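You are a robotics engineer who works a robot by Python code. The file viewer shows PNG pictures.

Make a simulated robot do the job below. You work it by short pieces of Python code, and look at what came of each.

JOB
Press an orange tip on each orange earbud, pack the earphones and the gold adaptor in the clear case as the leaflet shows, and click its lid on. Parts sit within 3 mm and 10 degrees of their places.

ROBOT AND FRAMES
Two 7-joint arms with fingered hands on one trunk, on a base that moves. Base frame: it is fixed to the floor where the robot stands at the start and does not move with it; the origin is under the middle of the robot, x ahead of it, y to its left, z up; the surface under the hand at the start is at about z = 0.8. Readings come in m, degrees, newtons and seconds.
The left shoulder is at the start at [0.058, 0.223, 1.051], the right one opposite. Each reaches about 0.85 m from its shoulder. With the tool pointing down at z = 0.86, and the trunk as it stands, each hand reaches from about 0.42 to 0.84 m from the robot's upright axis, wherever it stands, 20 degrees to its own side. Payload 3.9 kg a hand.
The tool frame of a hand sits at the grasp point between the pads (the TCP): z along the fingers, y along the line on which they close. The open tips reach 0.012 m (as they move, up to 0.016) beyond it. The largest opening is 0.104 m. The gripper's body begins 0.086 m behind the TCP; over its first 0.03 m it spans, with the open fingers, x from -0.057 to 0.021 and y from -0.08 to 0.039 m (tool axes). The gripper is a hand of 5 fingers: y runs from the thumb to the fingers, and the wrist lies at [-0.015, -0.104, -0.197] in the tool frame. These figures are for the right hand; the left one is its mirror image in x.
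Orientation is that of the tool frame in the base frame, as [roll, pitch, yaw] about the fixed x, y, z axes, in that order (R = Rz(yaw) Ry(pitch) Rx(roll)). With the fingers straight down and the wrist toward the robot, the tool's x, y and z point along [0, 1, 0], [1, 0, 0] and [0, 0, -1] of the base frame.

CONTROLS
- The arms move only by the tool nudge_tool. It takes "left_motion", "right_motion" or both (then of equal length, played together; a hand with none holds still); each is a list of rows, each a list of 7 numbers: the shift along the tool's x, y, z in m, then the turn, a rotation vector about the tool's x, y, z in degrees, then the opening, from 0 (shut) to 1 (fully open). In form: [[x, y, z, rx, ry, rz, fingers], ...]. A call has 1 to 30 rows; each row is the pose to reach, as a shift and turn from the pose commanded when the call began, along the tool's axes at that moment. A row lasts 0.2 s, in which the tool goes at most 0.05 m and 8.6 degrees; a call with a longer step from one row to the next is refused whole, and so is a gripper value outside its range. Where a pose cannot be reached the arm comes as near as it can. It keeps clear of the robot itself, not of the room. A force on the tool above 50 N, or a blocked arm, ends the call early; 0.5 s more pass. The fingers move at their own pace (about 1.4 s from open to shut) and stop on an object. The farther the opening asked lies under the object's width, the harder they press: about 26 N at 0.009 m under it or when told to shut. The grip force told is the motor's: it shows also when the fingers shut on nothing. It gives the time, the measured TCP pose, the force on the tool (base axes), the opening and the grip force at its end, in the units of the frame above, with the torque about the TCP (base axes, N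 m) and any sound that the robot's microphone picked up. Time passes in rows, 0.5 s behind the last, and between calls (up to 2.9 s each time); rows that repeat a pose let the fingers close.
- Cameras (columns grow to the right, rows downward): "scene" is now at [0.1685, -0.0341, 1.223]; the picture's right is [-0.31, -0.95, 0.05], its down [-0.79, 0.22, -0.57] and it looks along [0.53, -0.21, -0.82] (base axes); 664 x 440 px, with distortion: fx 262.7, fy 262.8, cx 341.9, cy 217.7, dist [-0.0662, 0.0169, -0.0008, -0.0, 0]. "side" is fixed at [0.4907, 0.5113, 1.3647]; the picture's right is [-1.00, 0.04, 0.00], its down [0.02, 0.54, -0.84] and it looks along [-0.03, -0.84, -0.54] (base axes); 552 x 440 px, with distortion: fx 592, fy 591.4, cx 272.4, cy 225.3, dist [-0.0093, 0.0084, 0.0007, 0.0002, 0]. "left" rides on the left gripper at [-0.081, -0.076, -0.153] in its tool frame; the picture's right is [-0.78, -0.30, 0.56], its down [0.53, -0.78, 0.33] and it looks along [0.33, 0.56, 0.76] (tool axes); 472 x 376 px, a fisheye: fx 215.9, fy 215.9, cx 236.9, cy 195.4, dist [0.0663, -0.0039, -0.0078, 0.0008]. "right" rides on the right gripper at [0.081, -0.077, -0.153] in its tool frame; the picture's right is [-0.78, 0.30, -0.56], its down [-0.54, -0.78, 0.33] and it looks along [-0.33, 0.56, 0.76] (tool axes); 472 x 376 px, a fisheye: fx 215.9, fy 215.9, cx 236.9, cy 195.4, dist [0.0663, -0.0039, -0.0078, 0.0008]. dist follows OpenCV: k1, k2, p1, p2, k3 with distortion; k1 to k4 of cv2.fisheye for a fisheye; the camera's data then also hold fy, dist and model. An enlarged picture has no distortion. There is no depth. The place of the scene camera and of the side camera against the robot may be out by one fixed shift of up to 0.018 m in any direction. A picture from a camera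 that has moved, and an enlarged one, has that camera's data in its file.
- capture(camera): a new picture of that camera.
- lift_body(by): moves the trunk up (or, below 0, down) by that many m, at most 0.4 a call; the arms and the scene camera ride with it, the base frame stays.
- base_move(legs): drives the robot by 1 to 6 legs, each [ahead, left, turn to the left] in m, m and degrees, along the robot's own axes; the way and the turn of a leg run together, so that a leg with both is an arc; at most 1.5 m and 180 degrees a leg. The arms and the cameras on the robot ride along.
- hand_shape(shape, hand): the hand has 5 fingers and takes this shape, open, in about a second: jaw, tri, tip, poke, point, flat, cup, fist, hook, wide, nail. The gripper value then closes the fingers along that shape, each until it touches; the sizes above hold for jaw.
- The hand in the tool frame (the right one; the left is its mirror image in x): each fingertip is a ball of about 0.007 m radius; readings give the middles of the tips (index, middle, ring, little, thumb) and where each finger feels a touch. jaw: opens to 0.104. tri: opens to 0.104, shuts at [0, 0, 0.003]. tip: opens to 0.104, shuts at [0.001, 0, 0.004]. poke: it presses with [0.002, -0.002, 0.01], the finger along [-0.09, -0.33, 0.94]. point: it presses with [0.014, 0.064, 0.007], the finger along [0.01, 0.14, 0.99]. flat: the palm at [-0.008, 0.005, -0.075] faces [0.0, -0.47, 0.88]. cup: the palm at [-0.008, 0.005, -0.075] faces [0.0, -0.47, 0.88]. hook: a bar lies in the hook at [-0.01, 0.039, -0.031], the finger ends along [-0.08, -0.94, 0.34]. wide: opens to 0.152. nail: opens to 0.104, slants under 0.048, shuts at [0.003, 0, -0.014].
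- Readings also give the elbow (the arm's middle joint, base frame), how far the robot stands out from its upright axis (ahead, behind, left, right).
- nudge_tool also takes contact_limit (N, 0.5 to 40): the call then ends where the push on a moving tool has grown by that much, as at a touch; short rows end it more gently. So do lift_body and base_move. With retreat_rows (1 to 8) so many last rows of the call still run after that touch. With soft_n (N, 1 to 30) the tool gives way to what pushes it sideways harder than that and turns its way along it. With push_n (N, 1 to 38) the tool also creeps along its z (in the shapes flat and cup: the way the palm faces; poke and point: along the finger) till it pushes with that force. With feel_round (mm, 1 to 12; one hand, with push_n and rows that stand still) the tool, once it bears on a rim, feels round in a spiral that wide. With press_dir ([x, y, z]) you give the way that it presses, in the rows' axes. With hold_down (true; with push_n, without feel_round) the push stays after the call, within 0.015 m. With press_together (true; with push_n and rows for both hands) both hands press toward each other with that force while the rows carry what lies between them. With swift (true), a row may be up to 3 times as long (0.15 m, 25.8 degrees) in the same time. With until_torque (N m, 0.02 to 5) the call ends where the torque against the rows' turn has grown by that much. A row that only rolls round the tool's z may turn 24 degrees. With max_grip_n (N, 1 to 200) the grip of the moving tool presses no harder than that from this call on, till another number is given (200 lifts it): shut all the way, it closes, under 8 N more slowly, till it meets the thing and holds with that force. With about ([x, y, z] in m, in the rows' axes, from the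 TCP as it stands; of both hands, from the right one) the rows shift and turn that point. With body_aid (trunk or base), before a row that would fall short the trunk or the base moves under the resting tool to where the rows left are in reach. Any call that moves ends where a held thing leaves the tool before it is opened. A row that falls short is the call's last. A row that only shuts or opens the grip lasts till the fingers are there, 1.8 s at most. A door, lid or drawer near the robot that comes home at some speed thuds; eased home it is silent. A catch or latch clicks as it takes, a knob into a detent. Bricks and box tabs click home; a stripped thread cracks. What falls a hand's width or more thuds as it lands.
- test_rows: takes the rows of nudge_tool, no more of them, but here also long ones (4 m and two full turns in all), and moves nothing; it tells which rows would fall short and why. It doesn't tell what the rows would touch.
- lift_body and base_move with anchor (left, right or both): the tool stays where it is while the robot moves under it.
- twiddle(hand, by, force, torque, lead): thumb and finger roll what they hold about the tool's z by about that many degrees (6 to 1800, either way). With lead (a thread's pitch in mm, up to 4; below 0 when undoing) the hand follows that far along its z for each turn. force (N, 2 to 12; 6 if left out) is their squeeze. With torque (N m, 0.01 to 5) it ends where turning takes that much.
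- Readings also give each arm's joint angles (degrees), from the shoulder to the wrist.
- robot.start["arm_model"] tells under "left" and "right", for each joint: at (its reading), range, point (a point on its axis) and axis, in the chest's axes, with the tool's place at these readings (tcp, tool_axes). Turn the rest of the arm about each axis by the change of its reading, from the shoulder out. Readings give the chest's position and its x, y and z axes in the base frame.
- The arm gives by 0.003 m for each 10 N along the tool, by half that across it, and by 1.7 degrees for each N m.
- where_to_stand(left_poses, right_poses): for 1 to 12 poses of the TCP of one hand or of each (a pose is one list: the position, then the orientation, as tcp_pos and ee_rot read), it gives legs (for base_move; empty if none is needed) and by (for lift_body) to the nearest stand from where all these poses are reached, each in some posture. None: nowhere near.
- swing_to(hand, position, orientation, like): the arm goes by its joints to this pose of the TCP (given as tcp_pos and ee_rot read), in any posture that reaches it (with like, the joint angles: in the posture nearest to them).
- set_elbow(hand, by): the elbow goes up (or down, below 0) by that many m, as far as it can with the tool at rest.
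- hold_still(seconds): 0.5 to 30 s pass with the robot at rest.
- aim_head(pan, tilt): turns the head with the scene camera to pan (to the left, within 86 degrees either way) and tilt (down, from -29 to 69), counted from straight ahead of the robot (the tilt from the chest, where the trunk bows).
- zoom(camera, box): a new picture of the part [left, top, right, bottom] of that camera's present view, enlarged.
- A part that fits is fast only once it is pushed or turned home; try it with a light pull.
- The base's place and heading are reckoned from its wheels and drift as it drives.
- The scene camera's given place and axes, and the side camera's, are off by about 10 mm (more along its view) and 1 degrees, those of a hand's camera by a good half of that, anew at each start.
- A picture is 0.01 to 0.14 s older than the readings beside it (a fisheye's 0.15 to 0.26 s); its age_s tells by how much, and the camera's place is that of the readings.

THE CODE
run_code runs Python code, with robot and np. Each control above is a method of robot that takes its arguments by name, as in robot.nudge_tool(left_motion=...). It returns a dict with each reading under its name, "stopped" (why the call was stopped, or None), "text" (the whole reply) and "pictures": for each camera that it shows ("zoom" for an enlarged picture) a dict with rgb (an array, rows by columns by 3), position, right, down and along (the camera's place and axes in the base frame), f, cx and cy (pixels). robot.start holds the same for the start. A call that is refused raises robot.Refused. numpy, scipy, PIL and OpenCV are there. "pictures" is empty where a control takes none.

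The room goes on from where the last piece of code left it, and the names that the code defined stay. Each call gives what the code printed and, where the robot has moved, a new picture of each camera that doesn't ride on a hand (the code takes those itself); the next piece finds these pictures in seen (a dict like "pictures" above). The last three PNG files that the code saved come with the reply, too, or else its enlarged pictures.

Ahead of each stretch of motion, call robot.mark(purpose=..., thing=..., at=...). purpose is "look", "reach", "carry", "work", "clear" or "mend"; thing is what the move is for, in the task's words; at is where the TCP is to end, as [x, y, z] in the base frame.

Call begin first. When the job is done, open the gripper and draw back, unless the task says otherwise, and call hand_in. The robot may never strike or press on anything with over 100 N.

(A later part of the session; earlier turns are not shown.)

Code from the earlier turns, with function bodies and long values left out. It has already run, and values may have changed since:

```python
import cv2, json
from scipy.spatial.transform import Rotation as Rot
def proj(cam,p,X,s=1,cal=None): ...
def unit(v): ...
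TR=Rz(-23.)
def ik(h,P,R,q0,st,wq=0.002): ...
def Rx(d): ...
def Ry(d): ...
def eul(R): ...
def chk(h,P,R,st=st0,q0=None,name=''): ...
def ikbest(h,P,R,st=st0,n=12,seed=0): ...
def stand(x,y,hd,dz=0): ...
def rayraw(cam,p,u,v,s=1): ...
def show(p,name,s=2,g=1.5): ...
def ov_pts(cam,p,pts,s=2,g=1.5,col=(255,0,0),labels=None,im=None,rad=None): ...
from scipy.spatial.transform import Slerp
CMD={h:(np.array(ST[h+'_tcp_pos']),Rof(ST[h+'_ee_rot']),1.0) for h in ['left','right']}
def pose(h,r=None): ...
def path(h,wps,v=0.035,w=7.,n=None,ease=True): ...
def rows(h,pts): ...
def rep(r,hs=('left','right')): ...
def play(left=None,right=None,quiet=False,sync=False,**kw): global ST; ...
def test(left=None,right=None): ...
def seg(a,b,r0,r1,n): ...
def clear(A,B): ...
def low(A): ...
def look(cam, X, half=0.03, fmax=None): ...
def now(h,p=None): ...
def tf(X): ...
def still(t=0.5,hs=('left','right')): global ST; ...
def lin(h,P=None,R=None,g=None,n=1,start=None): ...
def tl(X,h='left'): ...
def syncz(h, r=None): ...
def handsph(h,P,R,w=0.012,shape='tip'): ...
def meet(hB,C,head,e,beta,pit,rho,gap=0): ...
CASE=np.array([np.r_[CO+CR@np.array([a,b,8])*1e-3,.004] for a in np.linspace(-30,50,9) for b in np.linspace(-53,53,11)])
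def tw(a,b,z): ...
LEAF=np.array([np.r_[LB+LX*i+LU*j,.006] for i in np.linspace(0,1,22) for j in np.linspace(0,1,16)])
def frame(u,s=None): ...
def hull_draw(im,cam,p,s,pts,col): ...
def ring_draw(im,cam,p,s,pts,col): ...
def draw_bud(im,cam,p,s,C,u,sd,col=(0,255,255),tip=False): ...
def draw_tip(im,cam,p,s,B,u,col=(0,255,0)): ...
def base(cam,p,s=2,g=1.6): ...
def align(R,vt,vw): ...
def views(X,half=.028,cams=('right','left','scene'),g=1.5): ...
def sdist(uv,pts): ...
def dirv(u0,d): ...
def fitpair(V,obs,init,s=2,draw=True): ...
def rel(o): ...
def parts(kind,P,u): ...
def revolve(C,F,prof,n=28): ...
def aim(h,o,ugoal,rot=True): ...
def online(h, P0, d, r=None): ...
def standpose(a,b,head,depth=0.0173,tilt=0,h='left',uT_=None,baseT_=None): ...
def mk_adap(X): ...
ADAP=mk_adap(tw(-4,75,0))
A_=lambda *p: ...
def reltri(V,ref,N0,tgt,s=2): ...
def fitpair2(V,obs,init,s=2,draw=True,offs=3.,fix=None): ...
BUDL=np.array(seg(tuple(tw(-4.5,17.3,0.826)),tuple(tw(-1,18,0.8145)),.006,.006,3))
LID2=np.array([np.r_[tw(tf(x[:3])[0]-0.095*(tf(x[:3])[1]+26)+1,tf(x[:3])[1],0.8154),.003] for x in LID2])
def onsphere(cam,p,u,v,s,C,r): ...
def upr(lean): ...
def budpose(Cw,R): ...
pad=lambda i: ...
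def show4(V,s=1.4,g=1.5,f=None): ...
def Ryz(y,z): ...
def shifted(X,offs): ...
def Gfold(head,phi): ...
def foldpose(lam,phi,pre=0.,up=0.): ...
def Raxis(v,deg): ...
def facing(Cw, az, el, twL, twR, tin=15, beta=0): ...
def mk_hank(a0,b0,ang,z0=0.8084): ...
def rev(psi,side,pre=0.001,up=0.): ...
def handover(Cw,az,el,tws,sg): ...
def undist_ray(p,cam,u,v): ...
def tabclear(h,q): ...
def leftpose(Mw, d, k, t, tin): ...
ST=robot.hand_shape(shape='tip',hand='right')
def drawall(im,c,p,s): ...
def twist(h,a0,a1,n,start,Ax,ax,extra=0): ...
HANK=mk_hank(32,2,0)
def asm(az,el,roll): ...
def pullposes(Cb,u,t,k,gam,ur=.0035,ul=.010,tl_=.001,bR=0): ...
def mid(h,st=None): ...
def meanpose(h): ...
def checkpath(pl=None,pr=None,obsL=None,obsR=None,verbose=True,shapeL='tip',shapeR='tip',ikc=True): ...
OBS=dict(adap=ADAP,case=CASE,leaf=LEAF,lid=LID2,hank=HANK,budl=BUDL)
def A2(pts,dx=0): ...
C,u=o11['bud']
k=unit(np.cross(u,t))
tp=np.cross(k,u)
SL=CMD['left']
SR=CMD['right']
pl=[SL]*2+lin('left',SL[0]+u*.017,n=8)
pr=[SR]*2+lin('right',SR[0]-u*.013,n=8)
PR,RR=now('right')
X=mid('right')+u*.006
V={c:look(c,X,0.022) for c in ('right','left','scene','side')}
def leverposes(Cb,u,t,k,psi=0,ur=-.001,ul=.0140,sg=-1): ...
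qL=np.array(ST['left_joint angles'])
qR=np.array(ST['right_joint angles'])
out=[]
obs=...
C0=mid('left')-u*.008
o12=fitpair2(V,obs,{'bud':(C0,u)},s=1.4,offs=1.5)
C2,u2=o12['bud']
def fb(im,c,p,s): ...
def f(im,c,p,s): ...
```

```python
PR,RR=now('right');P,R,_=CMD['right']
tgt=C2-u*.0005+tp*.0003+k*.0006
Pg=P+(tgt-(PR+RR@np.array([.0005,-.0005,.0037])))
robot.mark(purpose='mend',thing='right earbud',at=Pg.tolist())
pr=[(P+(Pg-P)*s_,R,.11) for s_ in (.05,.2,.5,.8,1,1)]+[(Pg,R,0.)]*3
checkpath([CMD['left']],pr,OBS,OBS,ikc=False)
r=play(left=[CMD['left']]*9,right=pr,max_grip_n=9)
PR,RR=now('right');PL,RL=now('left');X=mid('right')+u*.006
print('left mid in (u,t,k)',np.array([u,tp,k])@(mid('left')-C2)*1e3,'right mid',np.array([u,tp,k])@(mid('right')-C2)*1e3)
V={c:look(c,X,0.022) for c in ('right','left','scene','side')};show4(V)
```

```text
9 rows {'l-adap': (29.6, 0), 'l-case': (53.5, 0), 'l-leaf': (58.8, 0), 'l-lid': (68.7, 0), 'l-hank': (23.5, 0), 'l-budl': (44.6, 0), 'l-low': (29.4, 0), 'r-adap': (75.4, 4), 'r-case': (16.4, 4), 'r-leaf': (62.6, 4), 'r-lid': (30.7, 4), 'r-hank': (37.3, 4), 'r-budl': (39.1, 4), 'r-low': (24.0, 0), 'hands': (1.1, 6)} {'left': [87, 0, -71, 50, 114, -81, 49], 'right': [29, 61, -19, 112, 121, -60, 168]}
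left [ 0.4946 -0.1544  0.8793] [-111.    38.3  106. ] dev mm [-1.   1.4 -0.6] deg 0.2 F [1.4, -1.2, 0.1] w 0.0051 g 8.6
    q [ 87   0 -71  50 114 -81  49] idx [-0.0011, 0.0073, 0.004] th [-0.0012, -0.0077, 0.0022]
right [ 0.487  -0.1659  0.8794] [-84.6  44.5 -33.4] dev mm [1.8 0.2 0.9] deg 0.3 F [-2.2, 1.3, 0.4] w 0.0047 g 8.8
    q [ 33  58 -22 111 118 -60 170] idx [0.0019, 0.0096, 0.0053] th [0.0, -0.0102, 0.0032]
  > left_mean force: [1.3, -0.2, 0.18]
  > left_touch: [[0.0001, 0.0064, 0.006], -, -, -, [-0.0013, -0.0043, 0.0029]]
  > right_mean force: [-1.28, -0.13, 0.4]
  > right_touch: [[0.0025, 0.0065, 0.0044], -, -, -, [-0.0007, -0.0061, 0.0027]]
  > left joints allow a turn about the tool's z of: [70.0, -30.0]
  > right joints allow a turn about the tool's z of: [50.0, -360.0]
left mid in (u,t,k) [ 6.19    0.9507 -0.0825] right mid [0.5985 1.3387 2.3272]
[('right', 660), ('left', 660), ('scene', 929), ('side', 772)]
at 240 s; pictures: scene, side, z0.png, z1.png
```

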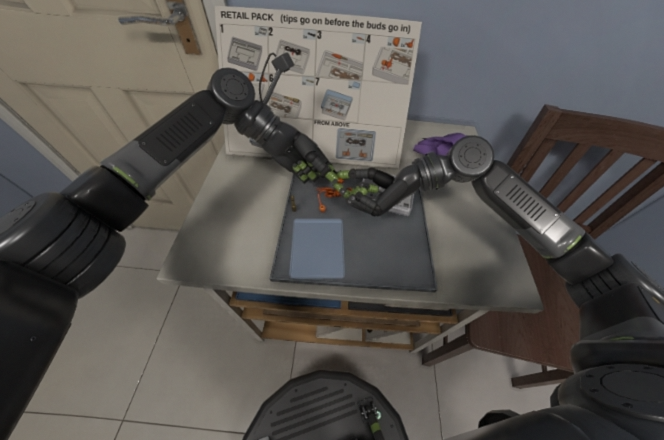

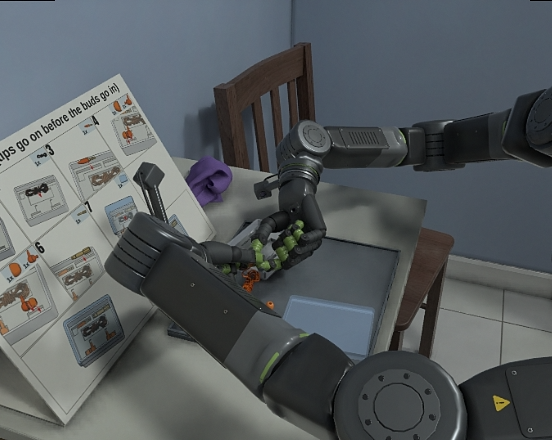

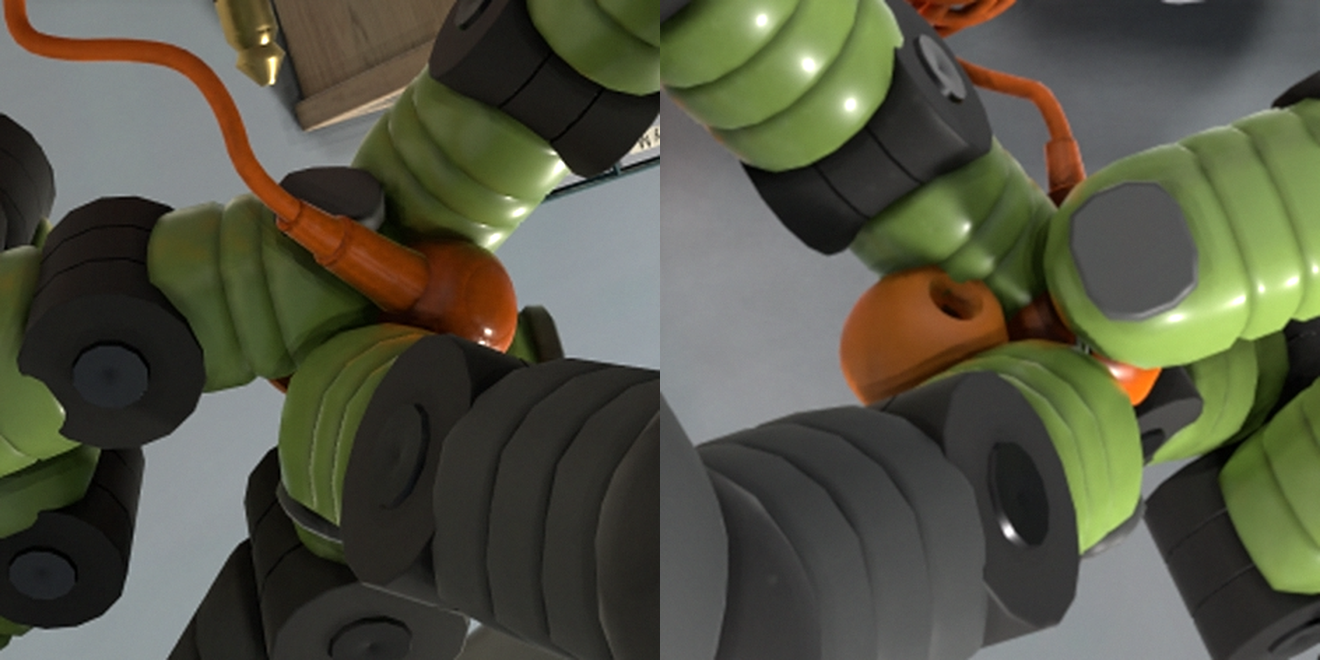

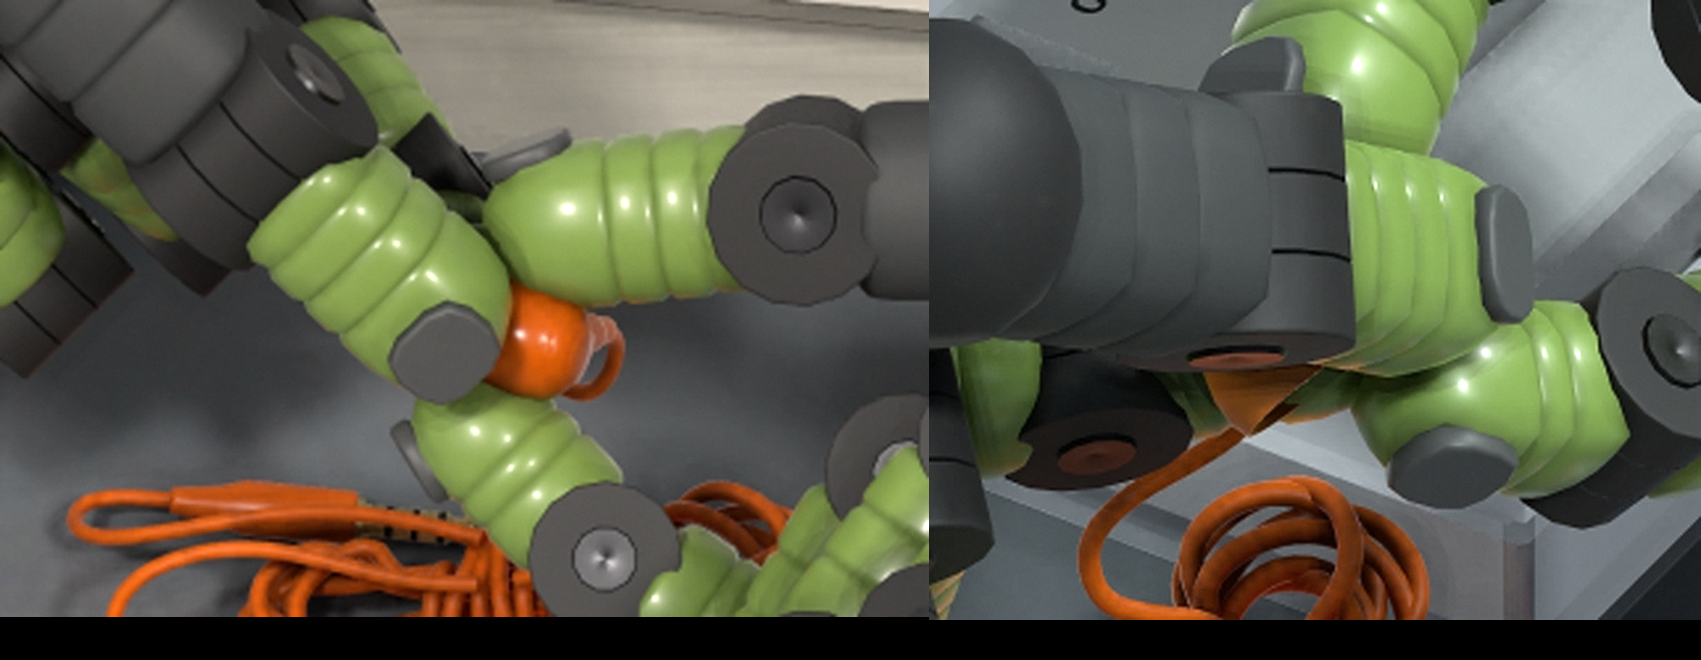

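```python
u3,t3,k3=asm(72,12,22);Cb=tw(18,-22,.880)
PLp,RLp,PRp,RRp=leverposes(Cb,u3,t3,k3,psi=12,ur=.001,ul=.014+.012)
PL0,RL0,_=CMD['left']
pl=[(PL0,RL0,.17)]*2
CMD_=CMD['left'];CMD['left']=pl[-1]
Rm=Slerp([0,1],Rot.from_matrix([RL0,RLp]))
pl+=path('left',[(PL0+u*.012,Rm(.10).as_matrix(),.17),(PLp,RLp,.10)],n=13);CMD['left']=CMD_
pr=[CMD['right']]*4+path('right',[(PRp,RRp,0)],n=11)
w=checkpath(pl,pr,OBS,OBS)
ok=min(v[0] for k_,v in w.items() if 'ikerr' not in k_ and k_!='hands')>6 and w['l-ikerr'][0]>-1 and w['r-ikerr'][0]>-1
print(ok)
if ok:
    robot.mark(purpose='mend',thing='orange tip on the right earbud',at=PLp.tolist())
    r=play(left=pl+[pl[-1]]*2,right=pr+[pr[-1]]*2)
    PR,RR=now('right');PL,RL=now('left');X=mid('right')+u3*.009
    V={c:look(c,X,0.022) for c in ('right','left','scene','side')};show4(V)
```

```text
15 rows {'l-adap': (6.3, 9), 'l-case': (49.4, 0), 'l-leaf': (55.2, 14), 'l-lid': (52.7, 9), 'l-hank': (23.5, 0), 'l-budl': (38.9, 14), 'l-low': (29.4, 0), 'l-ikerr': (-0.0, 14), 'l-margin': (22.5, 0), 'l-tab': (125.0, 0), 'r-adap': (77.0, 0), 'r-case': (16.4, 0), 'r-leaf': (62.6, 0), 'r-lid': (30.9, 9), 'r-hank': (31.3, 14), 'r-budl': (41.8, 0), 'r-low': (10.5, 14), 'r-ikerr': (-0.0, 14), 'r-margin': (12.3, 0), 'r-tab': (90.0, 14), 'hands': (5.6, 0)} {'left': [97, 0, -84, 52, 123, -90, 124], 'right': [61, 79, -70, 122, 131, -22, 141]}
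True
left [ 0.4951 -0.1474  0.8897] [-107.2  -18.4  156.1] dev mm [-0.6  1.2  1.4] deg 0.1 F [-0.4, 1.0, -0.2] w 0.011 g 0.0
    q [ 95   1 -81  53 120 -91 125] idx [-0.0013, 0.012, 0.0039] th [0.0001, -0.0131, 0.003]
right [ 0.4805 -0.1737  0.8801] [-76.9  21.4 -35.9] dev mm [ 2.6 -0.5  1.1] deg 0.3 F [0.0, -0.4, -0.7] w 0.0046 g 9.1
    q [ 20  63 -17 122 104 -41 160] idx [0.0019, 0.0086, 0.0037] th [0.0004, -0.0111, 0.0039]
  > left_mean force: [-0.09, -0.37, -0.11]
  > right_mean force: [0.21, 0.11, 0.12]
  > right_touch: [[0.0024, 0.0057, 0.0053], -, -, -, [0.0007, -0.0057, 0.0034]]
  > left joints allow a turn about the tool's z of: [200.0, -20.0]
  > right joints allow a turn about the tool's z of: [80.0, -160.0]
[('right', 660), ('left', 660), ('scene', 929), ('side', 772)]
at 244 s; pictures: scene, side, z0.png, z1.png
```

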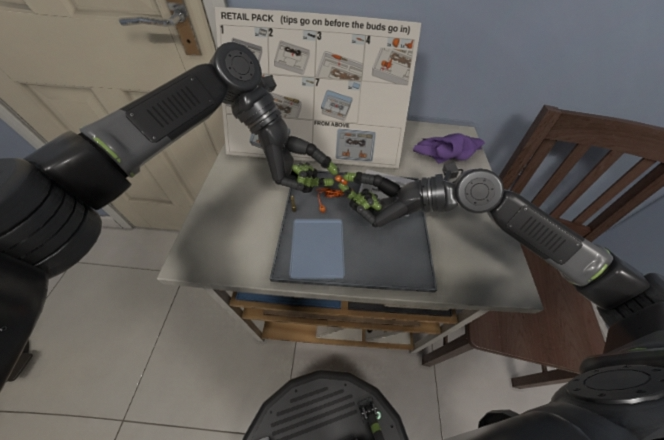

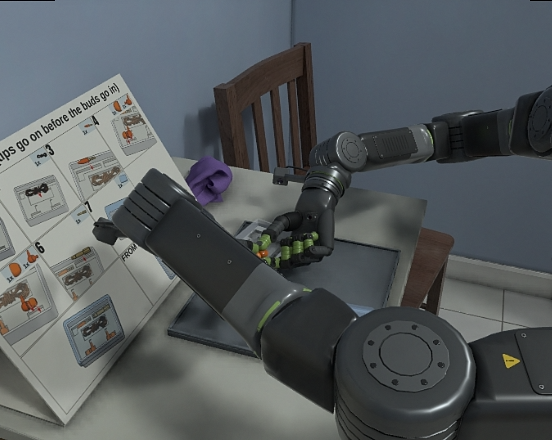

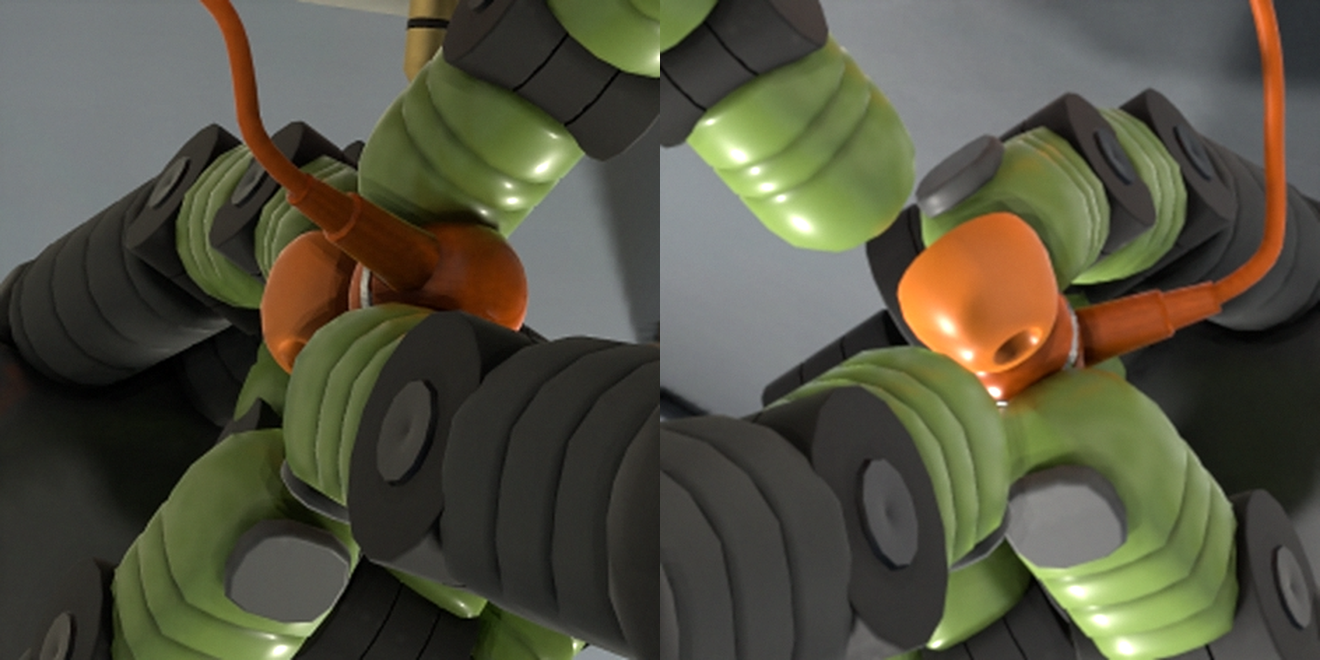

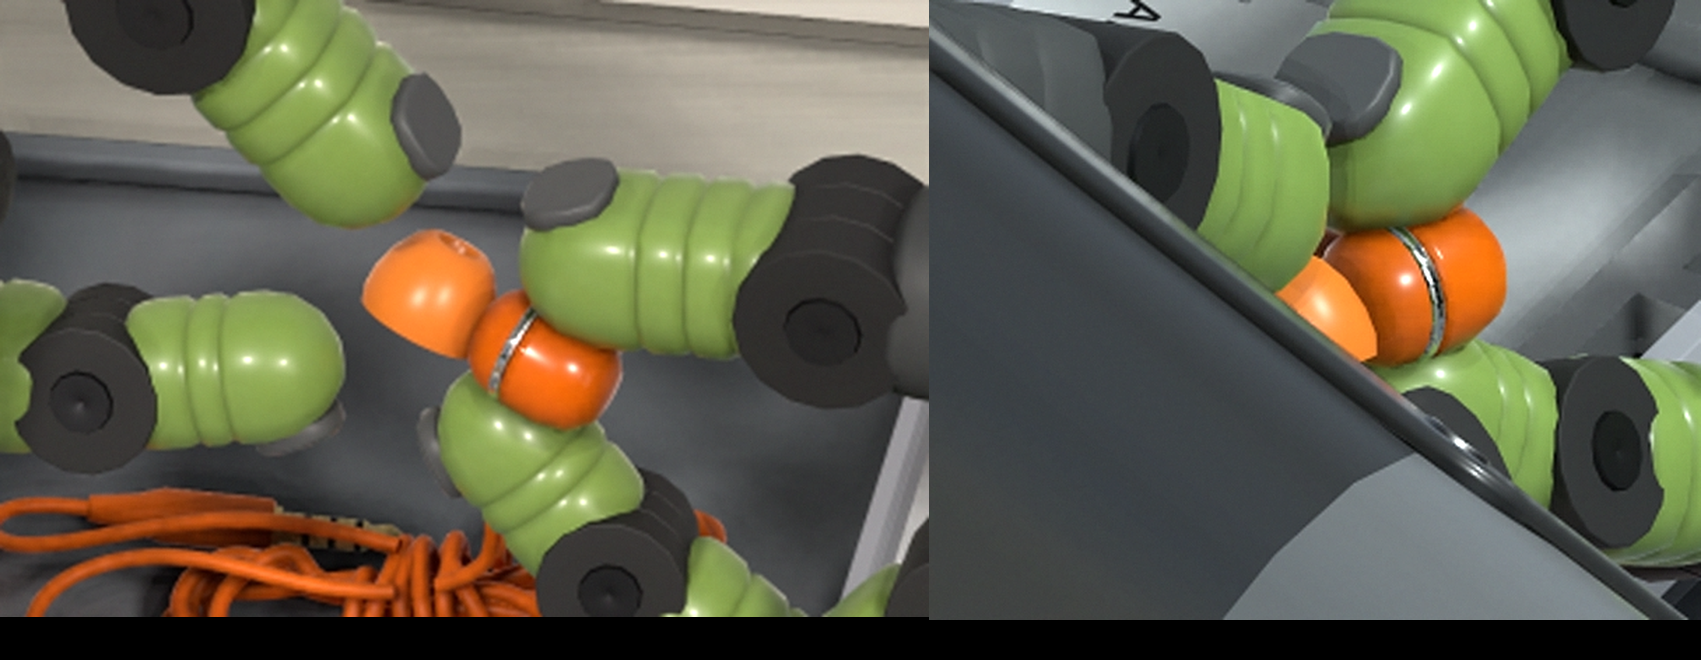

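```python
obs={('tip','right'):{'sil':A2([(318,231),(293,241),(272,265),(263,298),(262,330),(272,358),(288,374)])},
('bud','right'):{'body':A2([(460,223),(490,226),(512,243),(525,272),(527,305),(521,327)]),'ring':A2([(365,272),(366,290),(366,305)])},
('tip','left'):{'sil':A2([(1000,212),(975,216),(945,233),(918,259),(899,290),(903,315),(925,345),(965,370),(1000,372),(1030,360),(1052,332),(1058,295),(1050,255),(1030,222)],660),'hole':A2([(1017,349)],660)[0]},
('bud','left'):{'ring':A2([(1070,305),(1078,330),(1075,360),(1002,403)],660)},
('tip','scene'):{'sil':A2([(362,296),(368,275),(385,252),(410,235),(435,229),(465,236),(487,253),(495,280)]),'basering':A2([(368,311),(390,331),(420,347),(455,358)]),'hole':A2([(453,243)])[0]},
('bud','scene'):{'body':A2([(520,290),(497,300),(477,325),(469,355),(474,378),(520,414),(560,429),(590,424),(612,398),(622,365)]),'ring':A2([(532,314),(515,340),(500,370),(495,392)])},
('tip','side'):{'sil':A2([(1325,262),(1350,288),(1370,320),(1377,352)],929)},
('bud','side'):{'body':A2([(1335,238),(1470,210),(1495,228),(1506,265),(1500,300),(1480,328),(1440,352),(1400,366)],929),'ring':A2([(1400,230),(1425,260),(1438,300),(1436,345)],929)}}
mR=mid('right');C0=mR-RR@np.array([.001,0,.001]);u0=RR[:,2];t0=-RR[:,1]
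o13=fitpair2(V,obs,{'tip':(C0+u0*.0123-t0*.003,t0),'bud':(C0,u0)},s=1.4)
B,t=o13['tip'];C,u=o13['bud'];k=unit(np.cross(u,t));tp=np.cross(k,u)
print('kink',np.degrees(np.arccos(u@t)),'base in (u,t,k)',np.array([u,tp,k])@(B-C)*1e3)
print('in right tool: bud',RR.T@(C-PR)*1e3,'u',RR.T@u,'t',RR.T@t)
print('in left tool: tip base',RL.T@(B-PL)*1e3,'u',RL.T@u,'t',RL.T@t,'k',RL.T@k)
def f(im,c,p,s):
    draw_tip(im,c,p,s,B,t);draw_bud(im,c,p,s,C,u,RR[:,0]);fb(im,c,p,s)
show4(V,f=f)
```

```text
rms 1.05 offsets [[1.8, -0.4], [0.7, -0.9], [-0.5, -0.7], [-0.6, -0.5]] scale % [ 2.3 -2.8]
kink 92.71940391312141 base in (u,t,k) [12.8291 -2.9271  0.0985]
in right tool: bud [-0.3933 -0.8325  3.0256] u [0.1446 0.0595 0.9877] t [ 0.2051 -0.9785 -0.0191]
in left tool: tip base [-2.4235  3.7413 16.4001] u [-0.3383  0.0636 -0.9389] t [-0.196  -0.9791  0.0548] k [-0.9168  0.2028  0.3441]
[('right', 660), ('left', 660), ('scene', 929), ('side', 772)]
at 244 s; pictures: z0.png, z1.png
```

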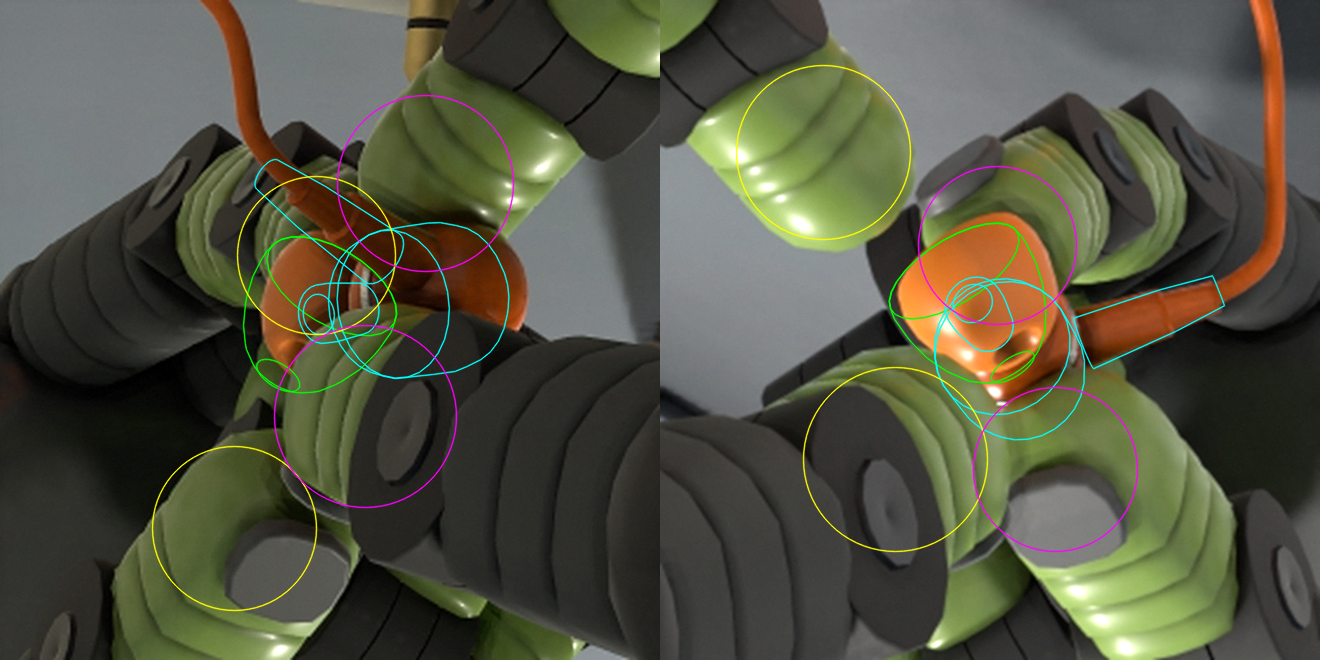

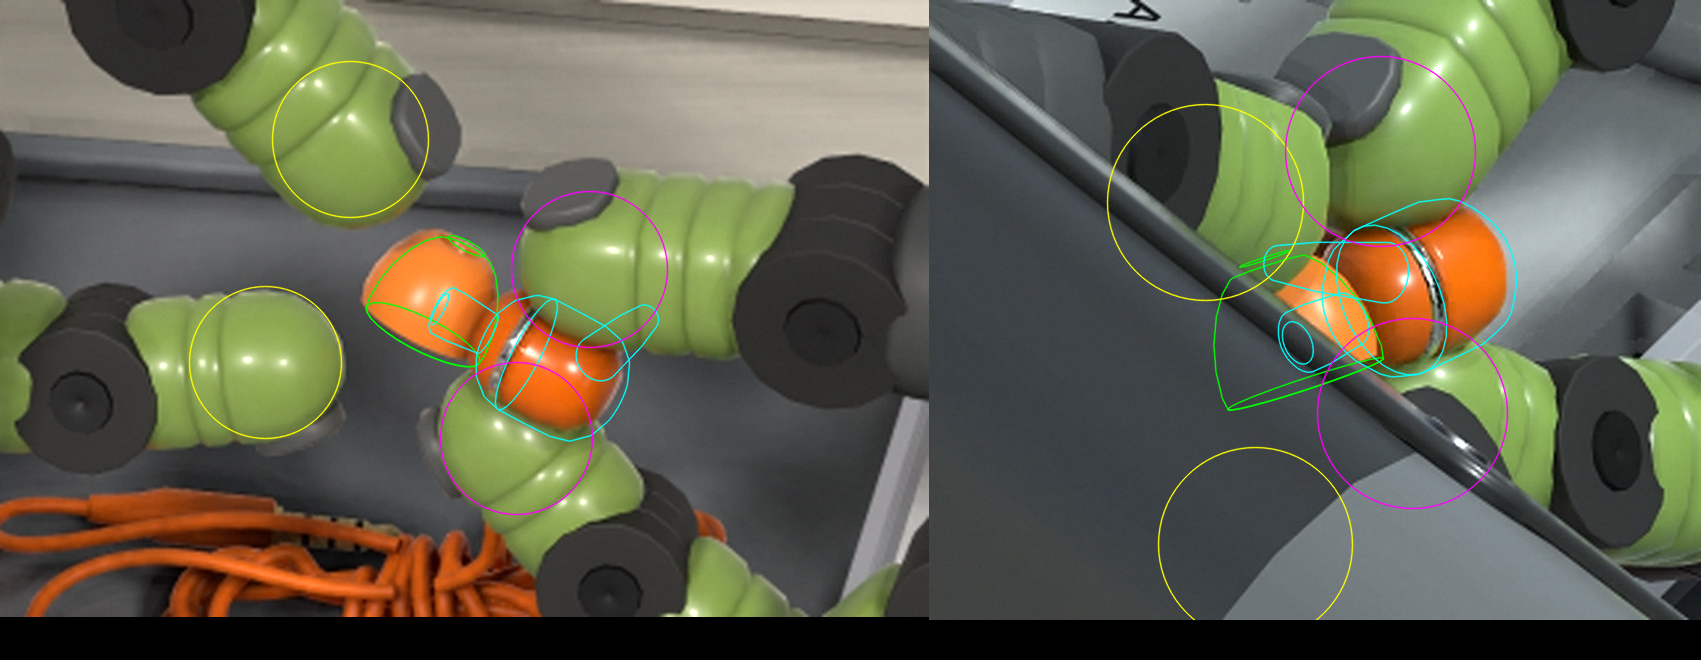

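```python
Tc=B+t*.0042   # middle of the tip
def clampL(ul,tilt,psi=14):
    yl=-(Raxis(k,tilt)@tp);ul_=Raxis(k,tilt)@u
    zl=Raxis(-yl,psi)@(-ul_);R=np.c_[np.cross(yl,zl),yl,zl]
    M=Tc+u*(ul-.0128)
    return M-R@np.array([-.0008,-.0005,.0037]),R
print('k x t . u',np.cross(k,tp)@u)   # sign: positive tilt moves the top toward ...
for tilt in (0,-5,-10):
  for psi in (14,20):
    P1,R1=clampL(.013,tilt,psi);print(tilt,psi,'thumb side u',(-R1[:,1])@u,np.degrees(Rot.from_matrix(R1@RL.T).magnitude()))
    checkpath([(P1,R1,.08),(P1+u*.004,R1,.08),(P1+tp*.025,R1,.03)],None,OBS,OBS)
```

```text
k x t . u -1.0000000000000007
0 14 thumb side u 1.412143055955124e-17 13.7380544817713
3 rows {'l-adap': (26.3, 0), 'l-case': (56.8, 0), 'l-leaf': (15.0, 1), 'l-lid': (62.7, 0), 'l-hank': (38.1, 0), 'l-budl': (34.8, 0), 'l-low': (48.7, 0), 'l-ikerr': (-5.0, 2), 'l-margin': (0.6, 2), 'l-tab': (173.0, 0), 'hands': (-2.5, 0)} {'left': [99, -22, -82, 8, 125, -112, 113], 'right': [20, 63, -17, 122, 104, -41, 160]}
0 20 thumb side u 1.412143055955124e-17 12.271561001227973
3 rows {'l-adap': (23.4, 0), 'l-case': (56.7, 0), 'l-leaf': (31.3, 1), 'l-lid': (61.7, 0), 'l-hank': (40.8, 0), 'l-budl': (35.0, 0), 'l-low': (50.9, 0), 'l-ikerr': (-0.0, 2), 'l-margin': (8.6, 2), 'l-tab': (175.0, 0), 'hands': (-2.6, 0)} {'left': [99, -14, -86, 25, 129, -103, 124], 'right': [20, 63, -17, 122, 104, -41, 160]}
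-5 14 thumb side u 0.08715574274765822 15.620605710069347
3 rows {'l-adap': (20.1, 0), 'l-case': (56.2, 0), 'l-leaf': (11.8, 1), 'l-lid': (58.5, 0), 'l-hank': (35.4, 0), 'l-budl': (31.2, 0), 'l-low': (45.8, 0), 'l-ikerr': (-2.5, 2), 'l-margin': (1.8, 2), 'l-tab': (162.0, 0), 'hands': (-3.5, 0)} {'left': [97, -21, -79, 8, 125, -111, 115], 'right': [20, 63, -17, 122, 104, -41, 160]}
-5 20 thumb side u 0.08715574274765822 14.562032954648839
3 rows {'l-adap': (17.8, 0), 'l-case': (56.1, 0), 'l-leaf': (29.1, 1), 'l-lid': (57.7, 0), 'l-hank': (38.3, 0), 'l-budl': (31.6, 0), 'l-low': (48.0, 0), 'l-ikerr': (-0.0, 2), 'l-margin': (12.2, 2), 'l-tab': (162.0, 0), 'hands': (-3.6, 0)} {'left': [97, -11, -83, 30, 129, -100, 128], 'right': [20, 63, -17, 122, 104, -41, 160]}
-10 14 thumb side u 0.1736481776669304 18.682720365569246
3 rows {'l-adap': (14.2, 0), 'l-case': (55.6, 0), 'l-leaf': (10.8, 1), 'l-lid': (54.6, 0), 'l-hank': (33.1, 0), 'l-budl': (27.1, 0), 'l-low': (42.2, 0), 'l-ikerr': (-0.2, 2), 'l-margin': (4.9, 2), 'l-tab': (148.0, 0), 'hands': (-4.5, 0)} {'left': [95, -18, -78, 12, 128, -109, 118], 'right': [20, 63, -17, 122, 104, -41, 160]}
-10 20 thumb side u 0.1736481776669304 17.98164992380609
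3 rows {'l-adap': (11.1, 0), 'l-case': (55.5, 0), 'l-leaf': (27.4, 1), 'l-lid': (53.8, 0), 'l-hank': (36.2, 0), 'l-budl': (27.7, 0), 'l-low': (45.3, 0), 'l-ikerr': (-0.0, 2), 'l-margin': (15.3, 2), 'l-tab': (147.0, 0), 'hands': (-4.6, 0)} {'left': [94, -8, -79, 35, 129, -98, 131], 'right': [20, 63, -17, 122, 104, -41, 160]}
at 244 s; pictures: none, as the robot has not moved
```

```python
C_R=RR.T@(C-PR);F_R=RR.T@np.c_[u,tp,k]   # assembly in the right tool
def rightfor(Cb,u_,t_,k_):
    R=np.c_[u_,t_,k_]@F_R.T;return Cb-R@C_R,R
def clampL2(Cb,u_,t_,k_,ul,tilt,psi):
    yl=-(Raxis(k_,tilt)@t_);ul_=Raxis(k_,tilt)@u_
    zl=Raxis(-yl,psi)@(-ul_);R=np.c_[np.cross(yl,zl),yl,zl]
    return Cb+u_*ul+t_*.0013-R@np.array([-.0008,-.0005,.0037]),R
print('now az/el/roll',np.degrees(np.arctan2((TR.T@u)[1],(TR.T@u)[0])),np.degrees(np.arcsin(u[2])),np.degrees(np.arcsin(-k[2]/np.sqrt(1-u[2]**2))),tf(C))
qL=np.array(ST['left_joint angles']);qR=np.array(ST['right_joint angles']);out=[]
for cb in ((14,-20,.884),(8,-14,.884),(8,-22,.886)):
 for az in (72,78,84):
  for el in (8,14):
    for roll in (18,25,32):
        u_,t_,k_=asm(az,el,roll);Cb=tw(*cb)
        PRp,RRp=rightfor(Cb,u_,t_,k_);Bs=handsph('right',PRp,RRp,.012)
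        cr=min([clear(Bs,o)[0] for o in (CASE,LEAF,LID2)]+[low(Bs)])
        if cr<7: continue
        qr,e3,e4,m2=ik('right',PRp,RRp,qR,ST)
        if e3>1 or tabclear('right',qr)<30: continue
        for psi in (5,10):
            PLp,RLp=clampL2(Cb,u_,t_,k_,.013,-5,psi)
            cl=min(min(clear(handsph('left',PLp+d,RLp,.012),o)[0] for o in (ADAP,LEAF,LID2,HANK,BUDL)) for d in (0,u_*.005,t_*.02))
            if cl<8: continue
            ql,e1,e2,m1=ik('left',PLp+t_*.02,RLp,qL,ST)
            if e1>1: continue
            out.append((cb,az,el,roll,psi,cr,cl,round(m1),round(m2),tabclear('left',ql),tabclear('right',qr),ql.round().astype(int).tolist()))
for o in out: print(*o)
```

```text
now az/el/roll 65.91302587706387 5.688666821121234 34.94360022484063 [ 19.3 -21.4  67.7]
(14, -20, 0.884) 72 8 32 5 7.9 14.8 6 26 170 84 [96, -16, -81, 17, 130, -109, 115]
(14, -20, 0.884) 72 8 32 10 7.9 13.8 15 26 167 84 [95, -8, -81, 34, 130, -100, 125]
(8, -14, 0.884) 72 8 18 5 7.7 9.1 21 20 154 96 [93, -2, -78, 45, 127, -94, 114]
(8, -14, 0.884) 72 8 18 10 7.7 8.0 25 20 150 96 [91, 2, -76, 54, 124, -89, 121]
(8, -14, 0.884) 72 8 25 5 11.5 10.8 16 22 161 80 [94, -6, -80, 37, 130, -99, 116]
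(8, -14, 0.884) 72 8 25 10 11.5 8.9 22 22 158 80 [93, -1, -79, 47, 127, -93, 124]
(8, -14, 0.884) 72 8 32 5 11.2 10.0 9 25 167 86 [95, -11, -82, 26, 132, -106, 118]
(8, -22, 0.886) 72 8 25 5 10.8 13.4 16 22 162 94 [94, -6, -80, 37, 129, -99, 117]
(8, -22, 0.886) 72 8 25 10 10.8 11.8 21 22 159 94 [93, -2, -79, 47, 127, -93, 125]
(8, -22, 0.886) 72 8 32 5 13.2 13.1 9 24 167 87 [95, -12, -82, 26, 131, -106, 118]
(8, -22, 0.886) 72 8 32 10 13.2 11.0 17 24 166 87 [95, -6, -81, 39, 130, -98, 127]
at 244 s; pictures: none, as the robot has not moved
```

```python
u4,t4,k4=asm(72,8,25);Cb=tw(10,-20,.8855)
PRp,RRp=rightfor(Cb,u4,t4,k4);PLp,RLp=clampL2(Cb,u4,t4,k4,.0172,-5,7)
offL=CMD['left'][0]-PL;offR=CMD['right'][0]-PR;print(offL*1e3,offR*1e3)
pr=lin('right',PRp+offR,RRp,n=4)+[(PRp+offR,RRp,0)]*2
pl=lin('left',PLp+offL+u4*.007,RLp,.085,n=4);pl+=lin('left',PLp+offL,RLp,.085,n=2,start=pl[-1])
w=checkpath(pl,pr,OBS,OBS)
ok=min(v[0] for k_,v in w.items() if 'ikerr' not in k_ and k_!='hands')>6 and w['l-ikerr'][0]>-1 and w['r-ikerr'][0]>-1
if ok:
    r=play(left=pl+[pl[-1]]*2,right=pr+[pr[-1]]*2)
    PR,RR=now('right');PL,RL=now('left');X=mid('right')+u4*.009
    C=PR+RR@C_R;u,tp,k=(RR@F_R).T
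    print('left mid (u,t,k)',np.array([u,tp,k])@(mid('left')-C)*1e3)
    V={c:look(c,X,0.022) for c in ('right','left','scene','side')};show4(V)
```

```text
[-0.7113  0.2317 -1.0866] [-1.9987  0.9521 -1.1727]
6 rows {'l-adap': (12.6, 5), 'l-case': (63.9, 5), 'l-leaf': (32.0, 3), 'l-lid': (54.3, 5), 'l-hank': (36.9, 5), 'l-budl': (29.7, 5), 'l-low': (45.3, 5), 'l-ikerr': (-0.0, 5), 'l-margin': (18.7, 3), 'l-tab': (149.0, 5), 'r-adap': (83.8, 3), 'r-case': (10.7, 3), 'r-leaf': (99.8, 1), 'r-lid': (31.7, 3), 'r-hank': (31.9, 0), 'r-budl': (45.5, 0), 'r-low': (10.8, 0), 'r-ikerr': (-0.0, 5), 'r-margin': (22.2, 5), 'r-tab': (91.0, 0), 'hands': (0.1, 5)} {'left': [92, -2, -80, 44, 128, -95, 119], 'right': [49, 77, -56, 122, 125, -26, 135]}
left [ 0.4851 -0.1492  0.8883] [-97.  -24.3 150.3] dev mm [-0.6  1.7  0. ] deg 0.2 F [0.6, 2.1, -0.3] w 0.0095 g 0.1
    q [ 91  -2 -78  46 126 -96 120] idx [-0.0017, 0.0128, 0.0035] th [0.0005, -0.0116, 0.0026]
right [ 0.4722 -0.1684  0.8832] [-76.9  10.9 -30.7] dev mm [1.8 0.2 0.4] deg 0.4 F [-0.7, -1.5, 0.7] w 0.0047 g 9.2
    q [ 20  63 -16 122 104 -44 149] idx [0.0008, 0.0086, 0.0047] th [0.0007, -0.0117, 0.0032]
  > left_mean force: [0.7, 1.92, -0.49]
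  > left_touch: [[-0.0029, 0.014, 0.0124], -, -, -, -]
  > right_mean force: [-0.41, -1.46, 0.35]
  > right_touch: [[0.0015, 0.0061, 0.0049], -, -, -, [0.0014, -0.0051, 0.0028]]
  > left joints allow a turn about the tool's z of: [200.0, -20.0]
  > right joints allow a turn about the tool's z of: [80.0, -360.0]
left mid (u,t,k) [17.097   0.868  -0.5769]
[('right', 660), ('left', 660), ('scene', 929), ('side', 772)]
at 246 s; pictures: scene, side, z0.png, z1.png
```

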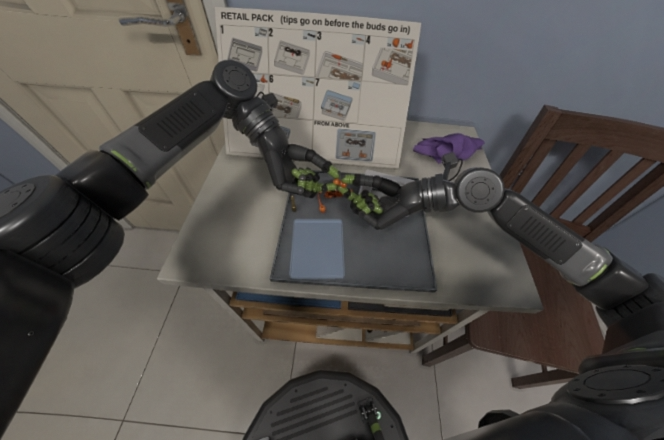

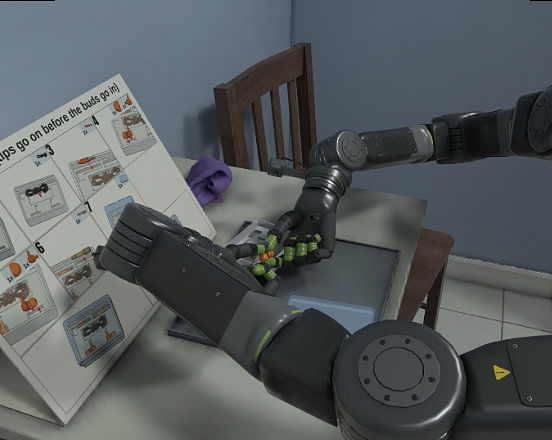

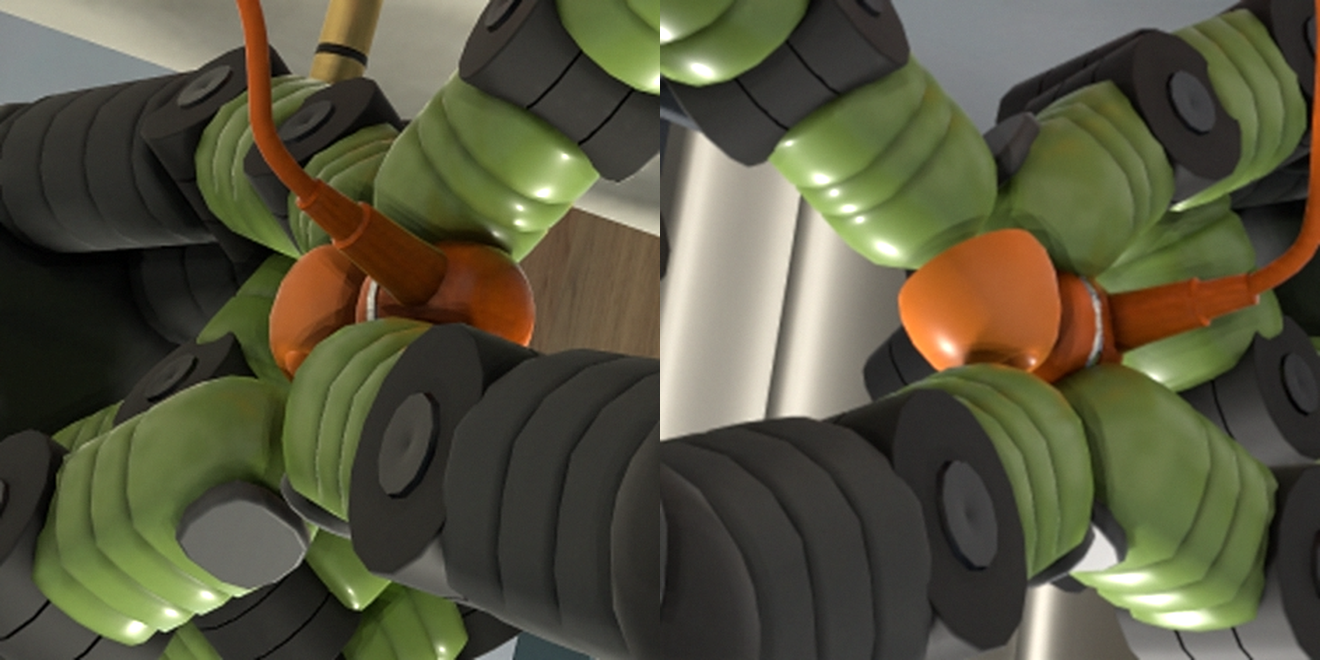

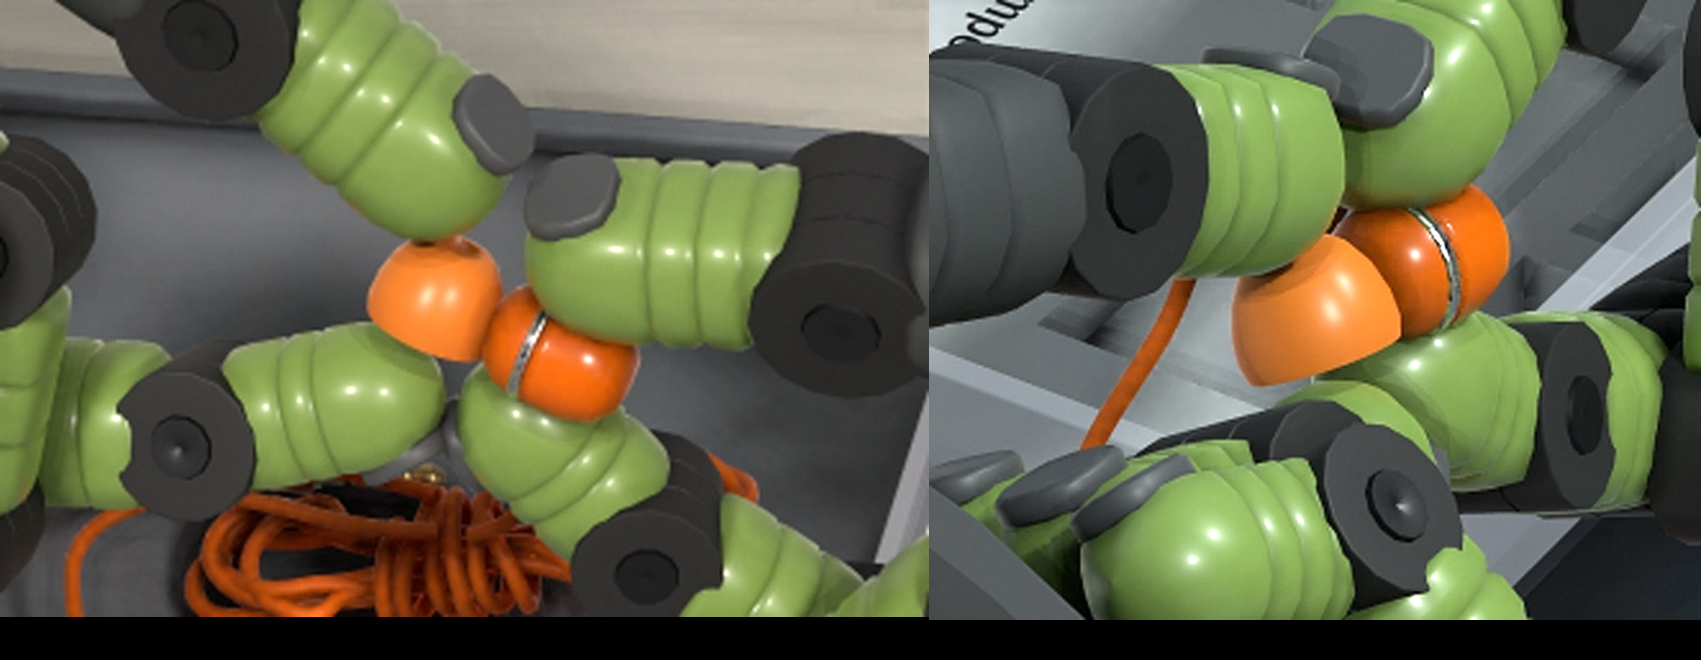

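```python
P,R,_=CMD['left']
r=play(left=[(P,R,0.)]*4,max_grip_n=9)
print(r['right_wrist_force'],r['right_touch'])
PR,RR=now('right');PL,RL=now('left');X=mid('right')+u4*.009
V={c:look(c,X,0.022) for c in ('right','left','scene','side')};show4(V)
```

```text
left [ 0.4856 -0.1488  0.8884] [-97.  -24.3 150.3] dev mm [-0.1  2.1  0.1] deg 0.2 F [2.2, 2.6, 1.0] w 0.0039 g 5.4
    q [ 91  -1 -78  46 126 -96 120] idx [-0.0015, 0.0107, 0.0041] th [0.0007, -0.0077, 0.003]
  > left_mean force: [0.82, 2.22, 0.05]
  > left_touch: [[-0.0026, 0.0102, 0.0082], -, -, -, [0.0003, -0.0036, 0.0072]]
  > right_mean force: [-1.08, -2.37, -0.34]
  > right_touch: [[0.0009, 0.0061, 0.0061], -, -, -, [0.0012, -0.0081, 0.0021]]
  > left joints allow a turn about the tool's z of: [200.0, -20.0]
[-1.1, -3.1, -0.5] [[0.0009, 0.0061, 0.0061], None, None, None, [0.0012, -0.0081, 0.0021]]
[('right', 660), ('left', 660), ('scene', 929), ('side', 772)]
at 248 s; pictures: scene, side, z0.png, z1.png
```

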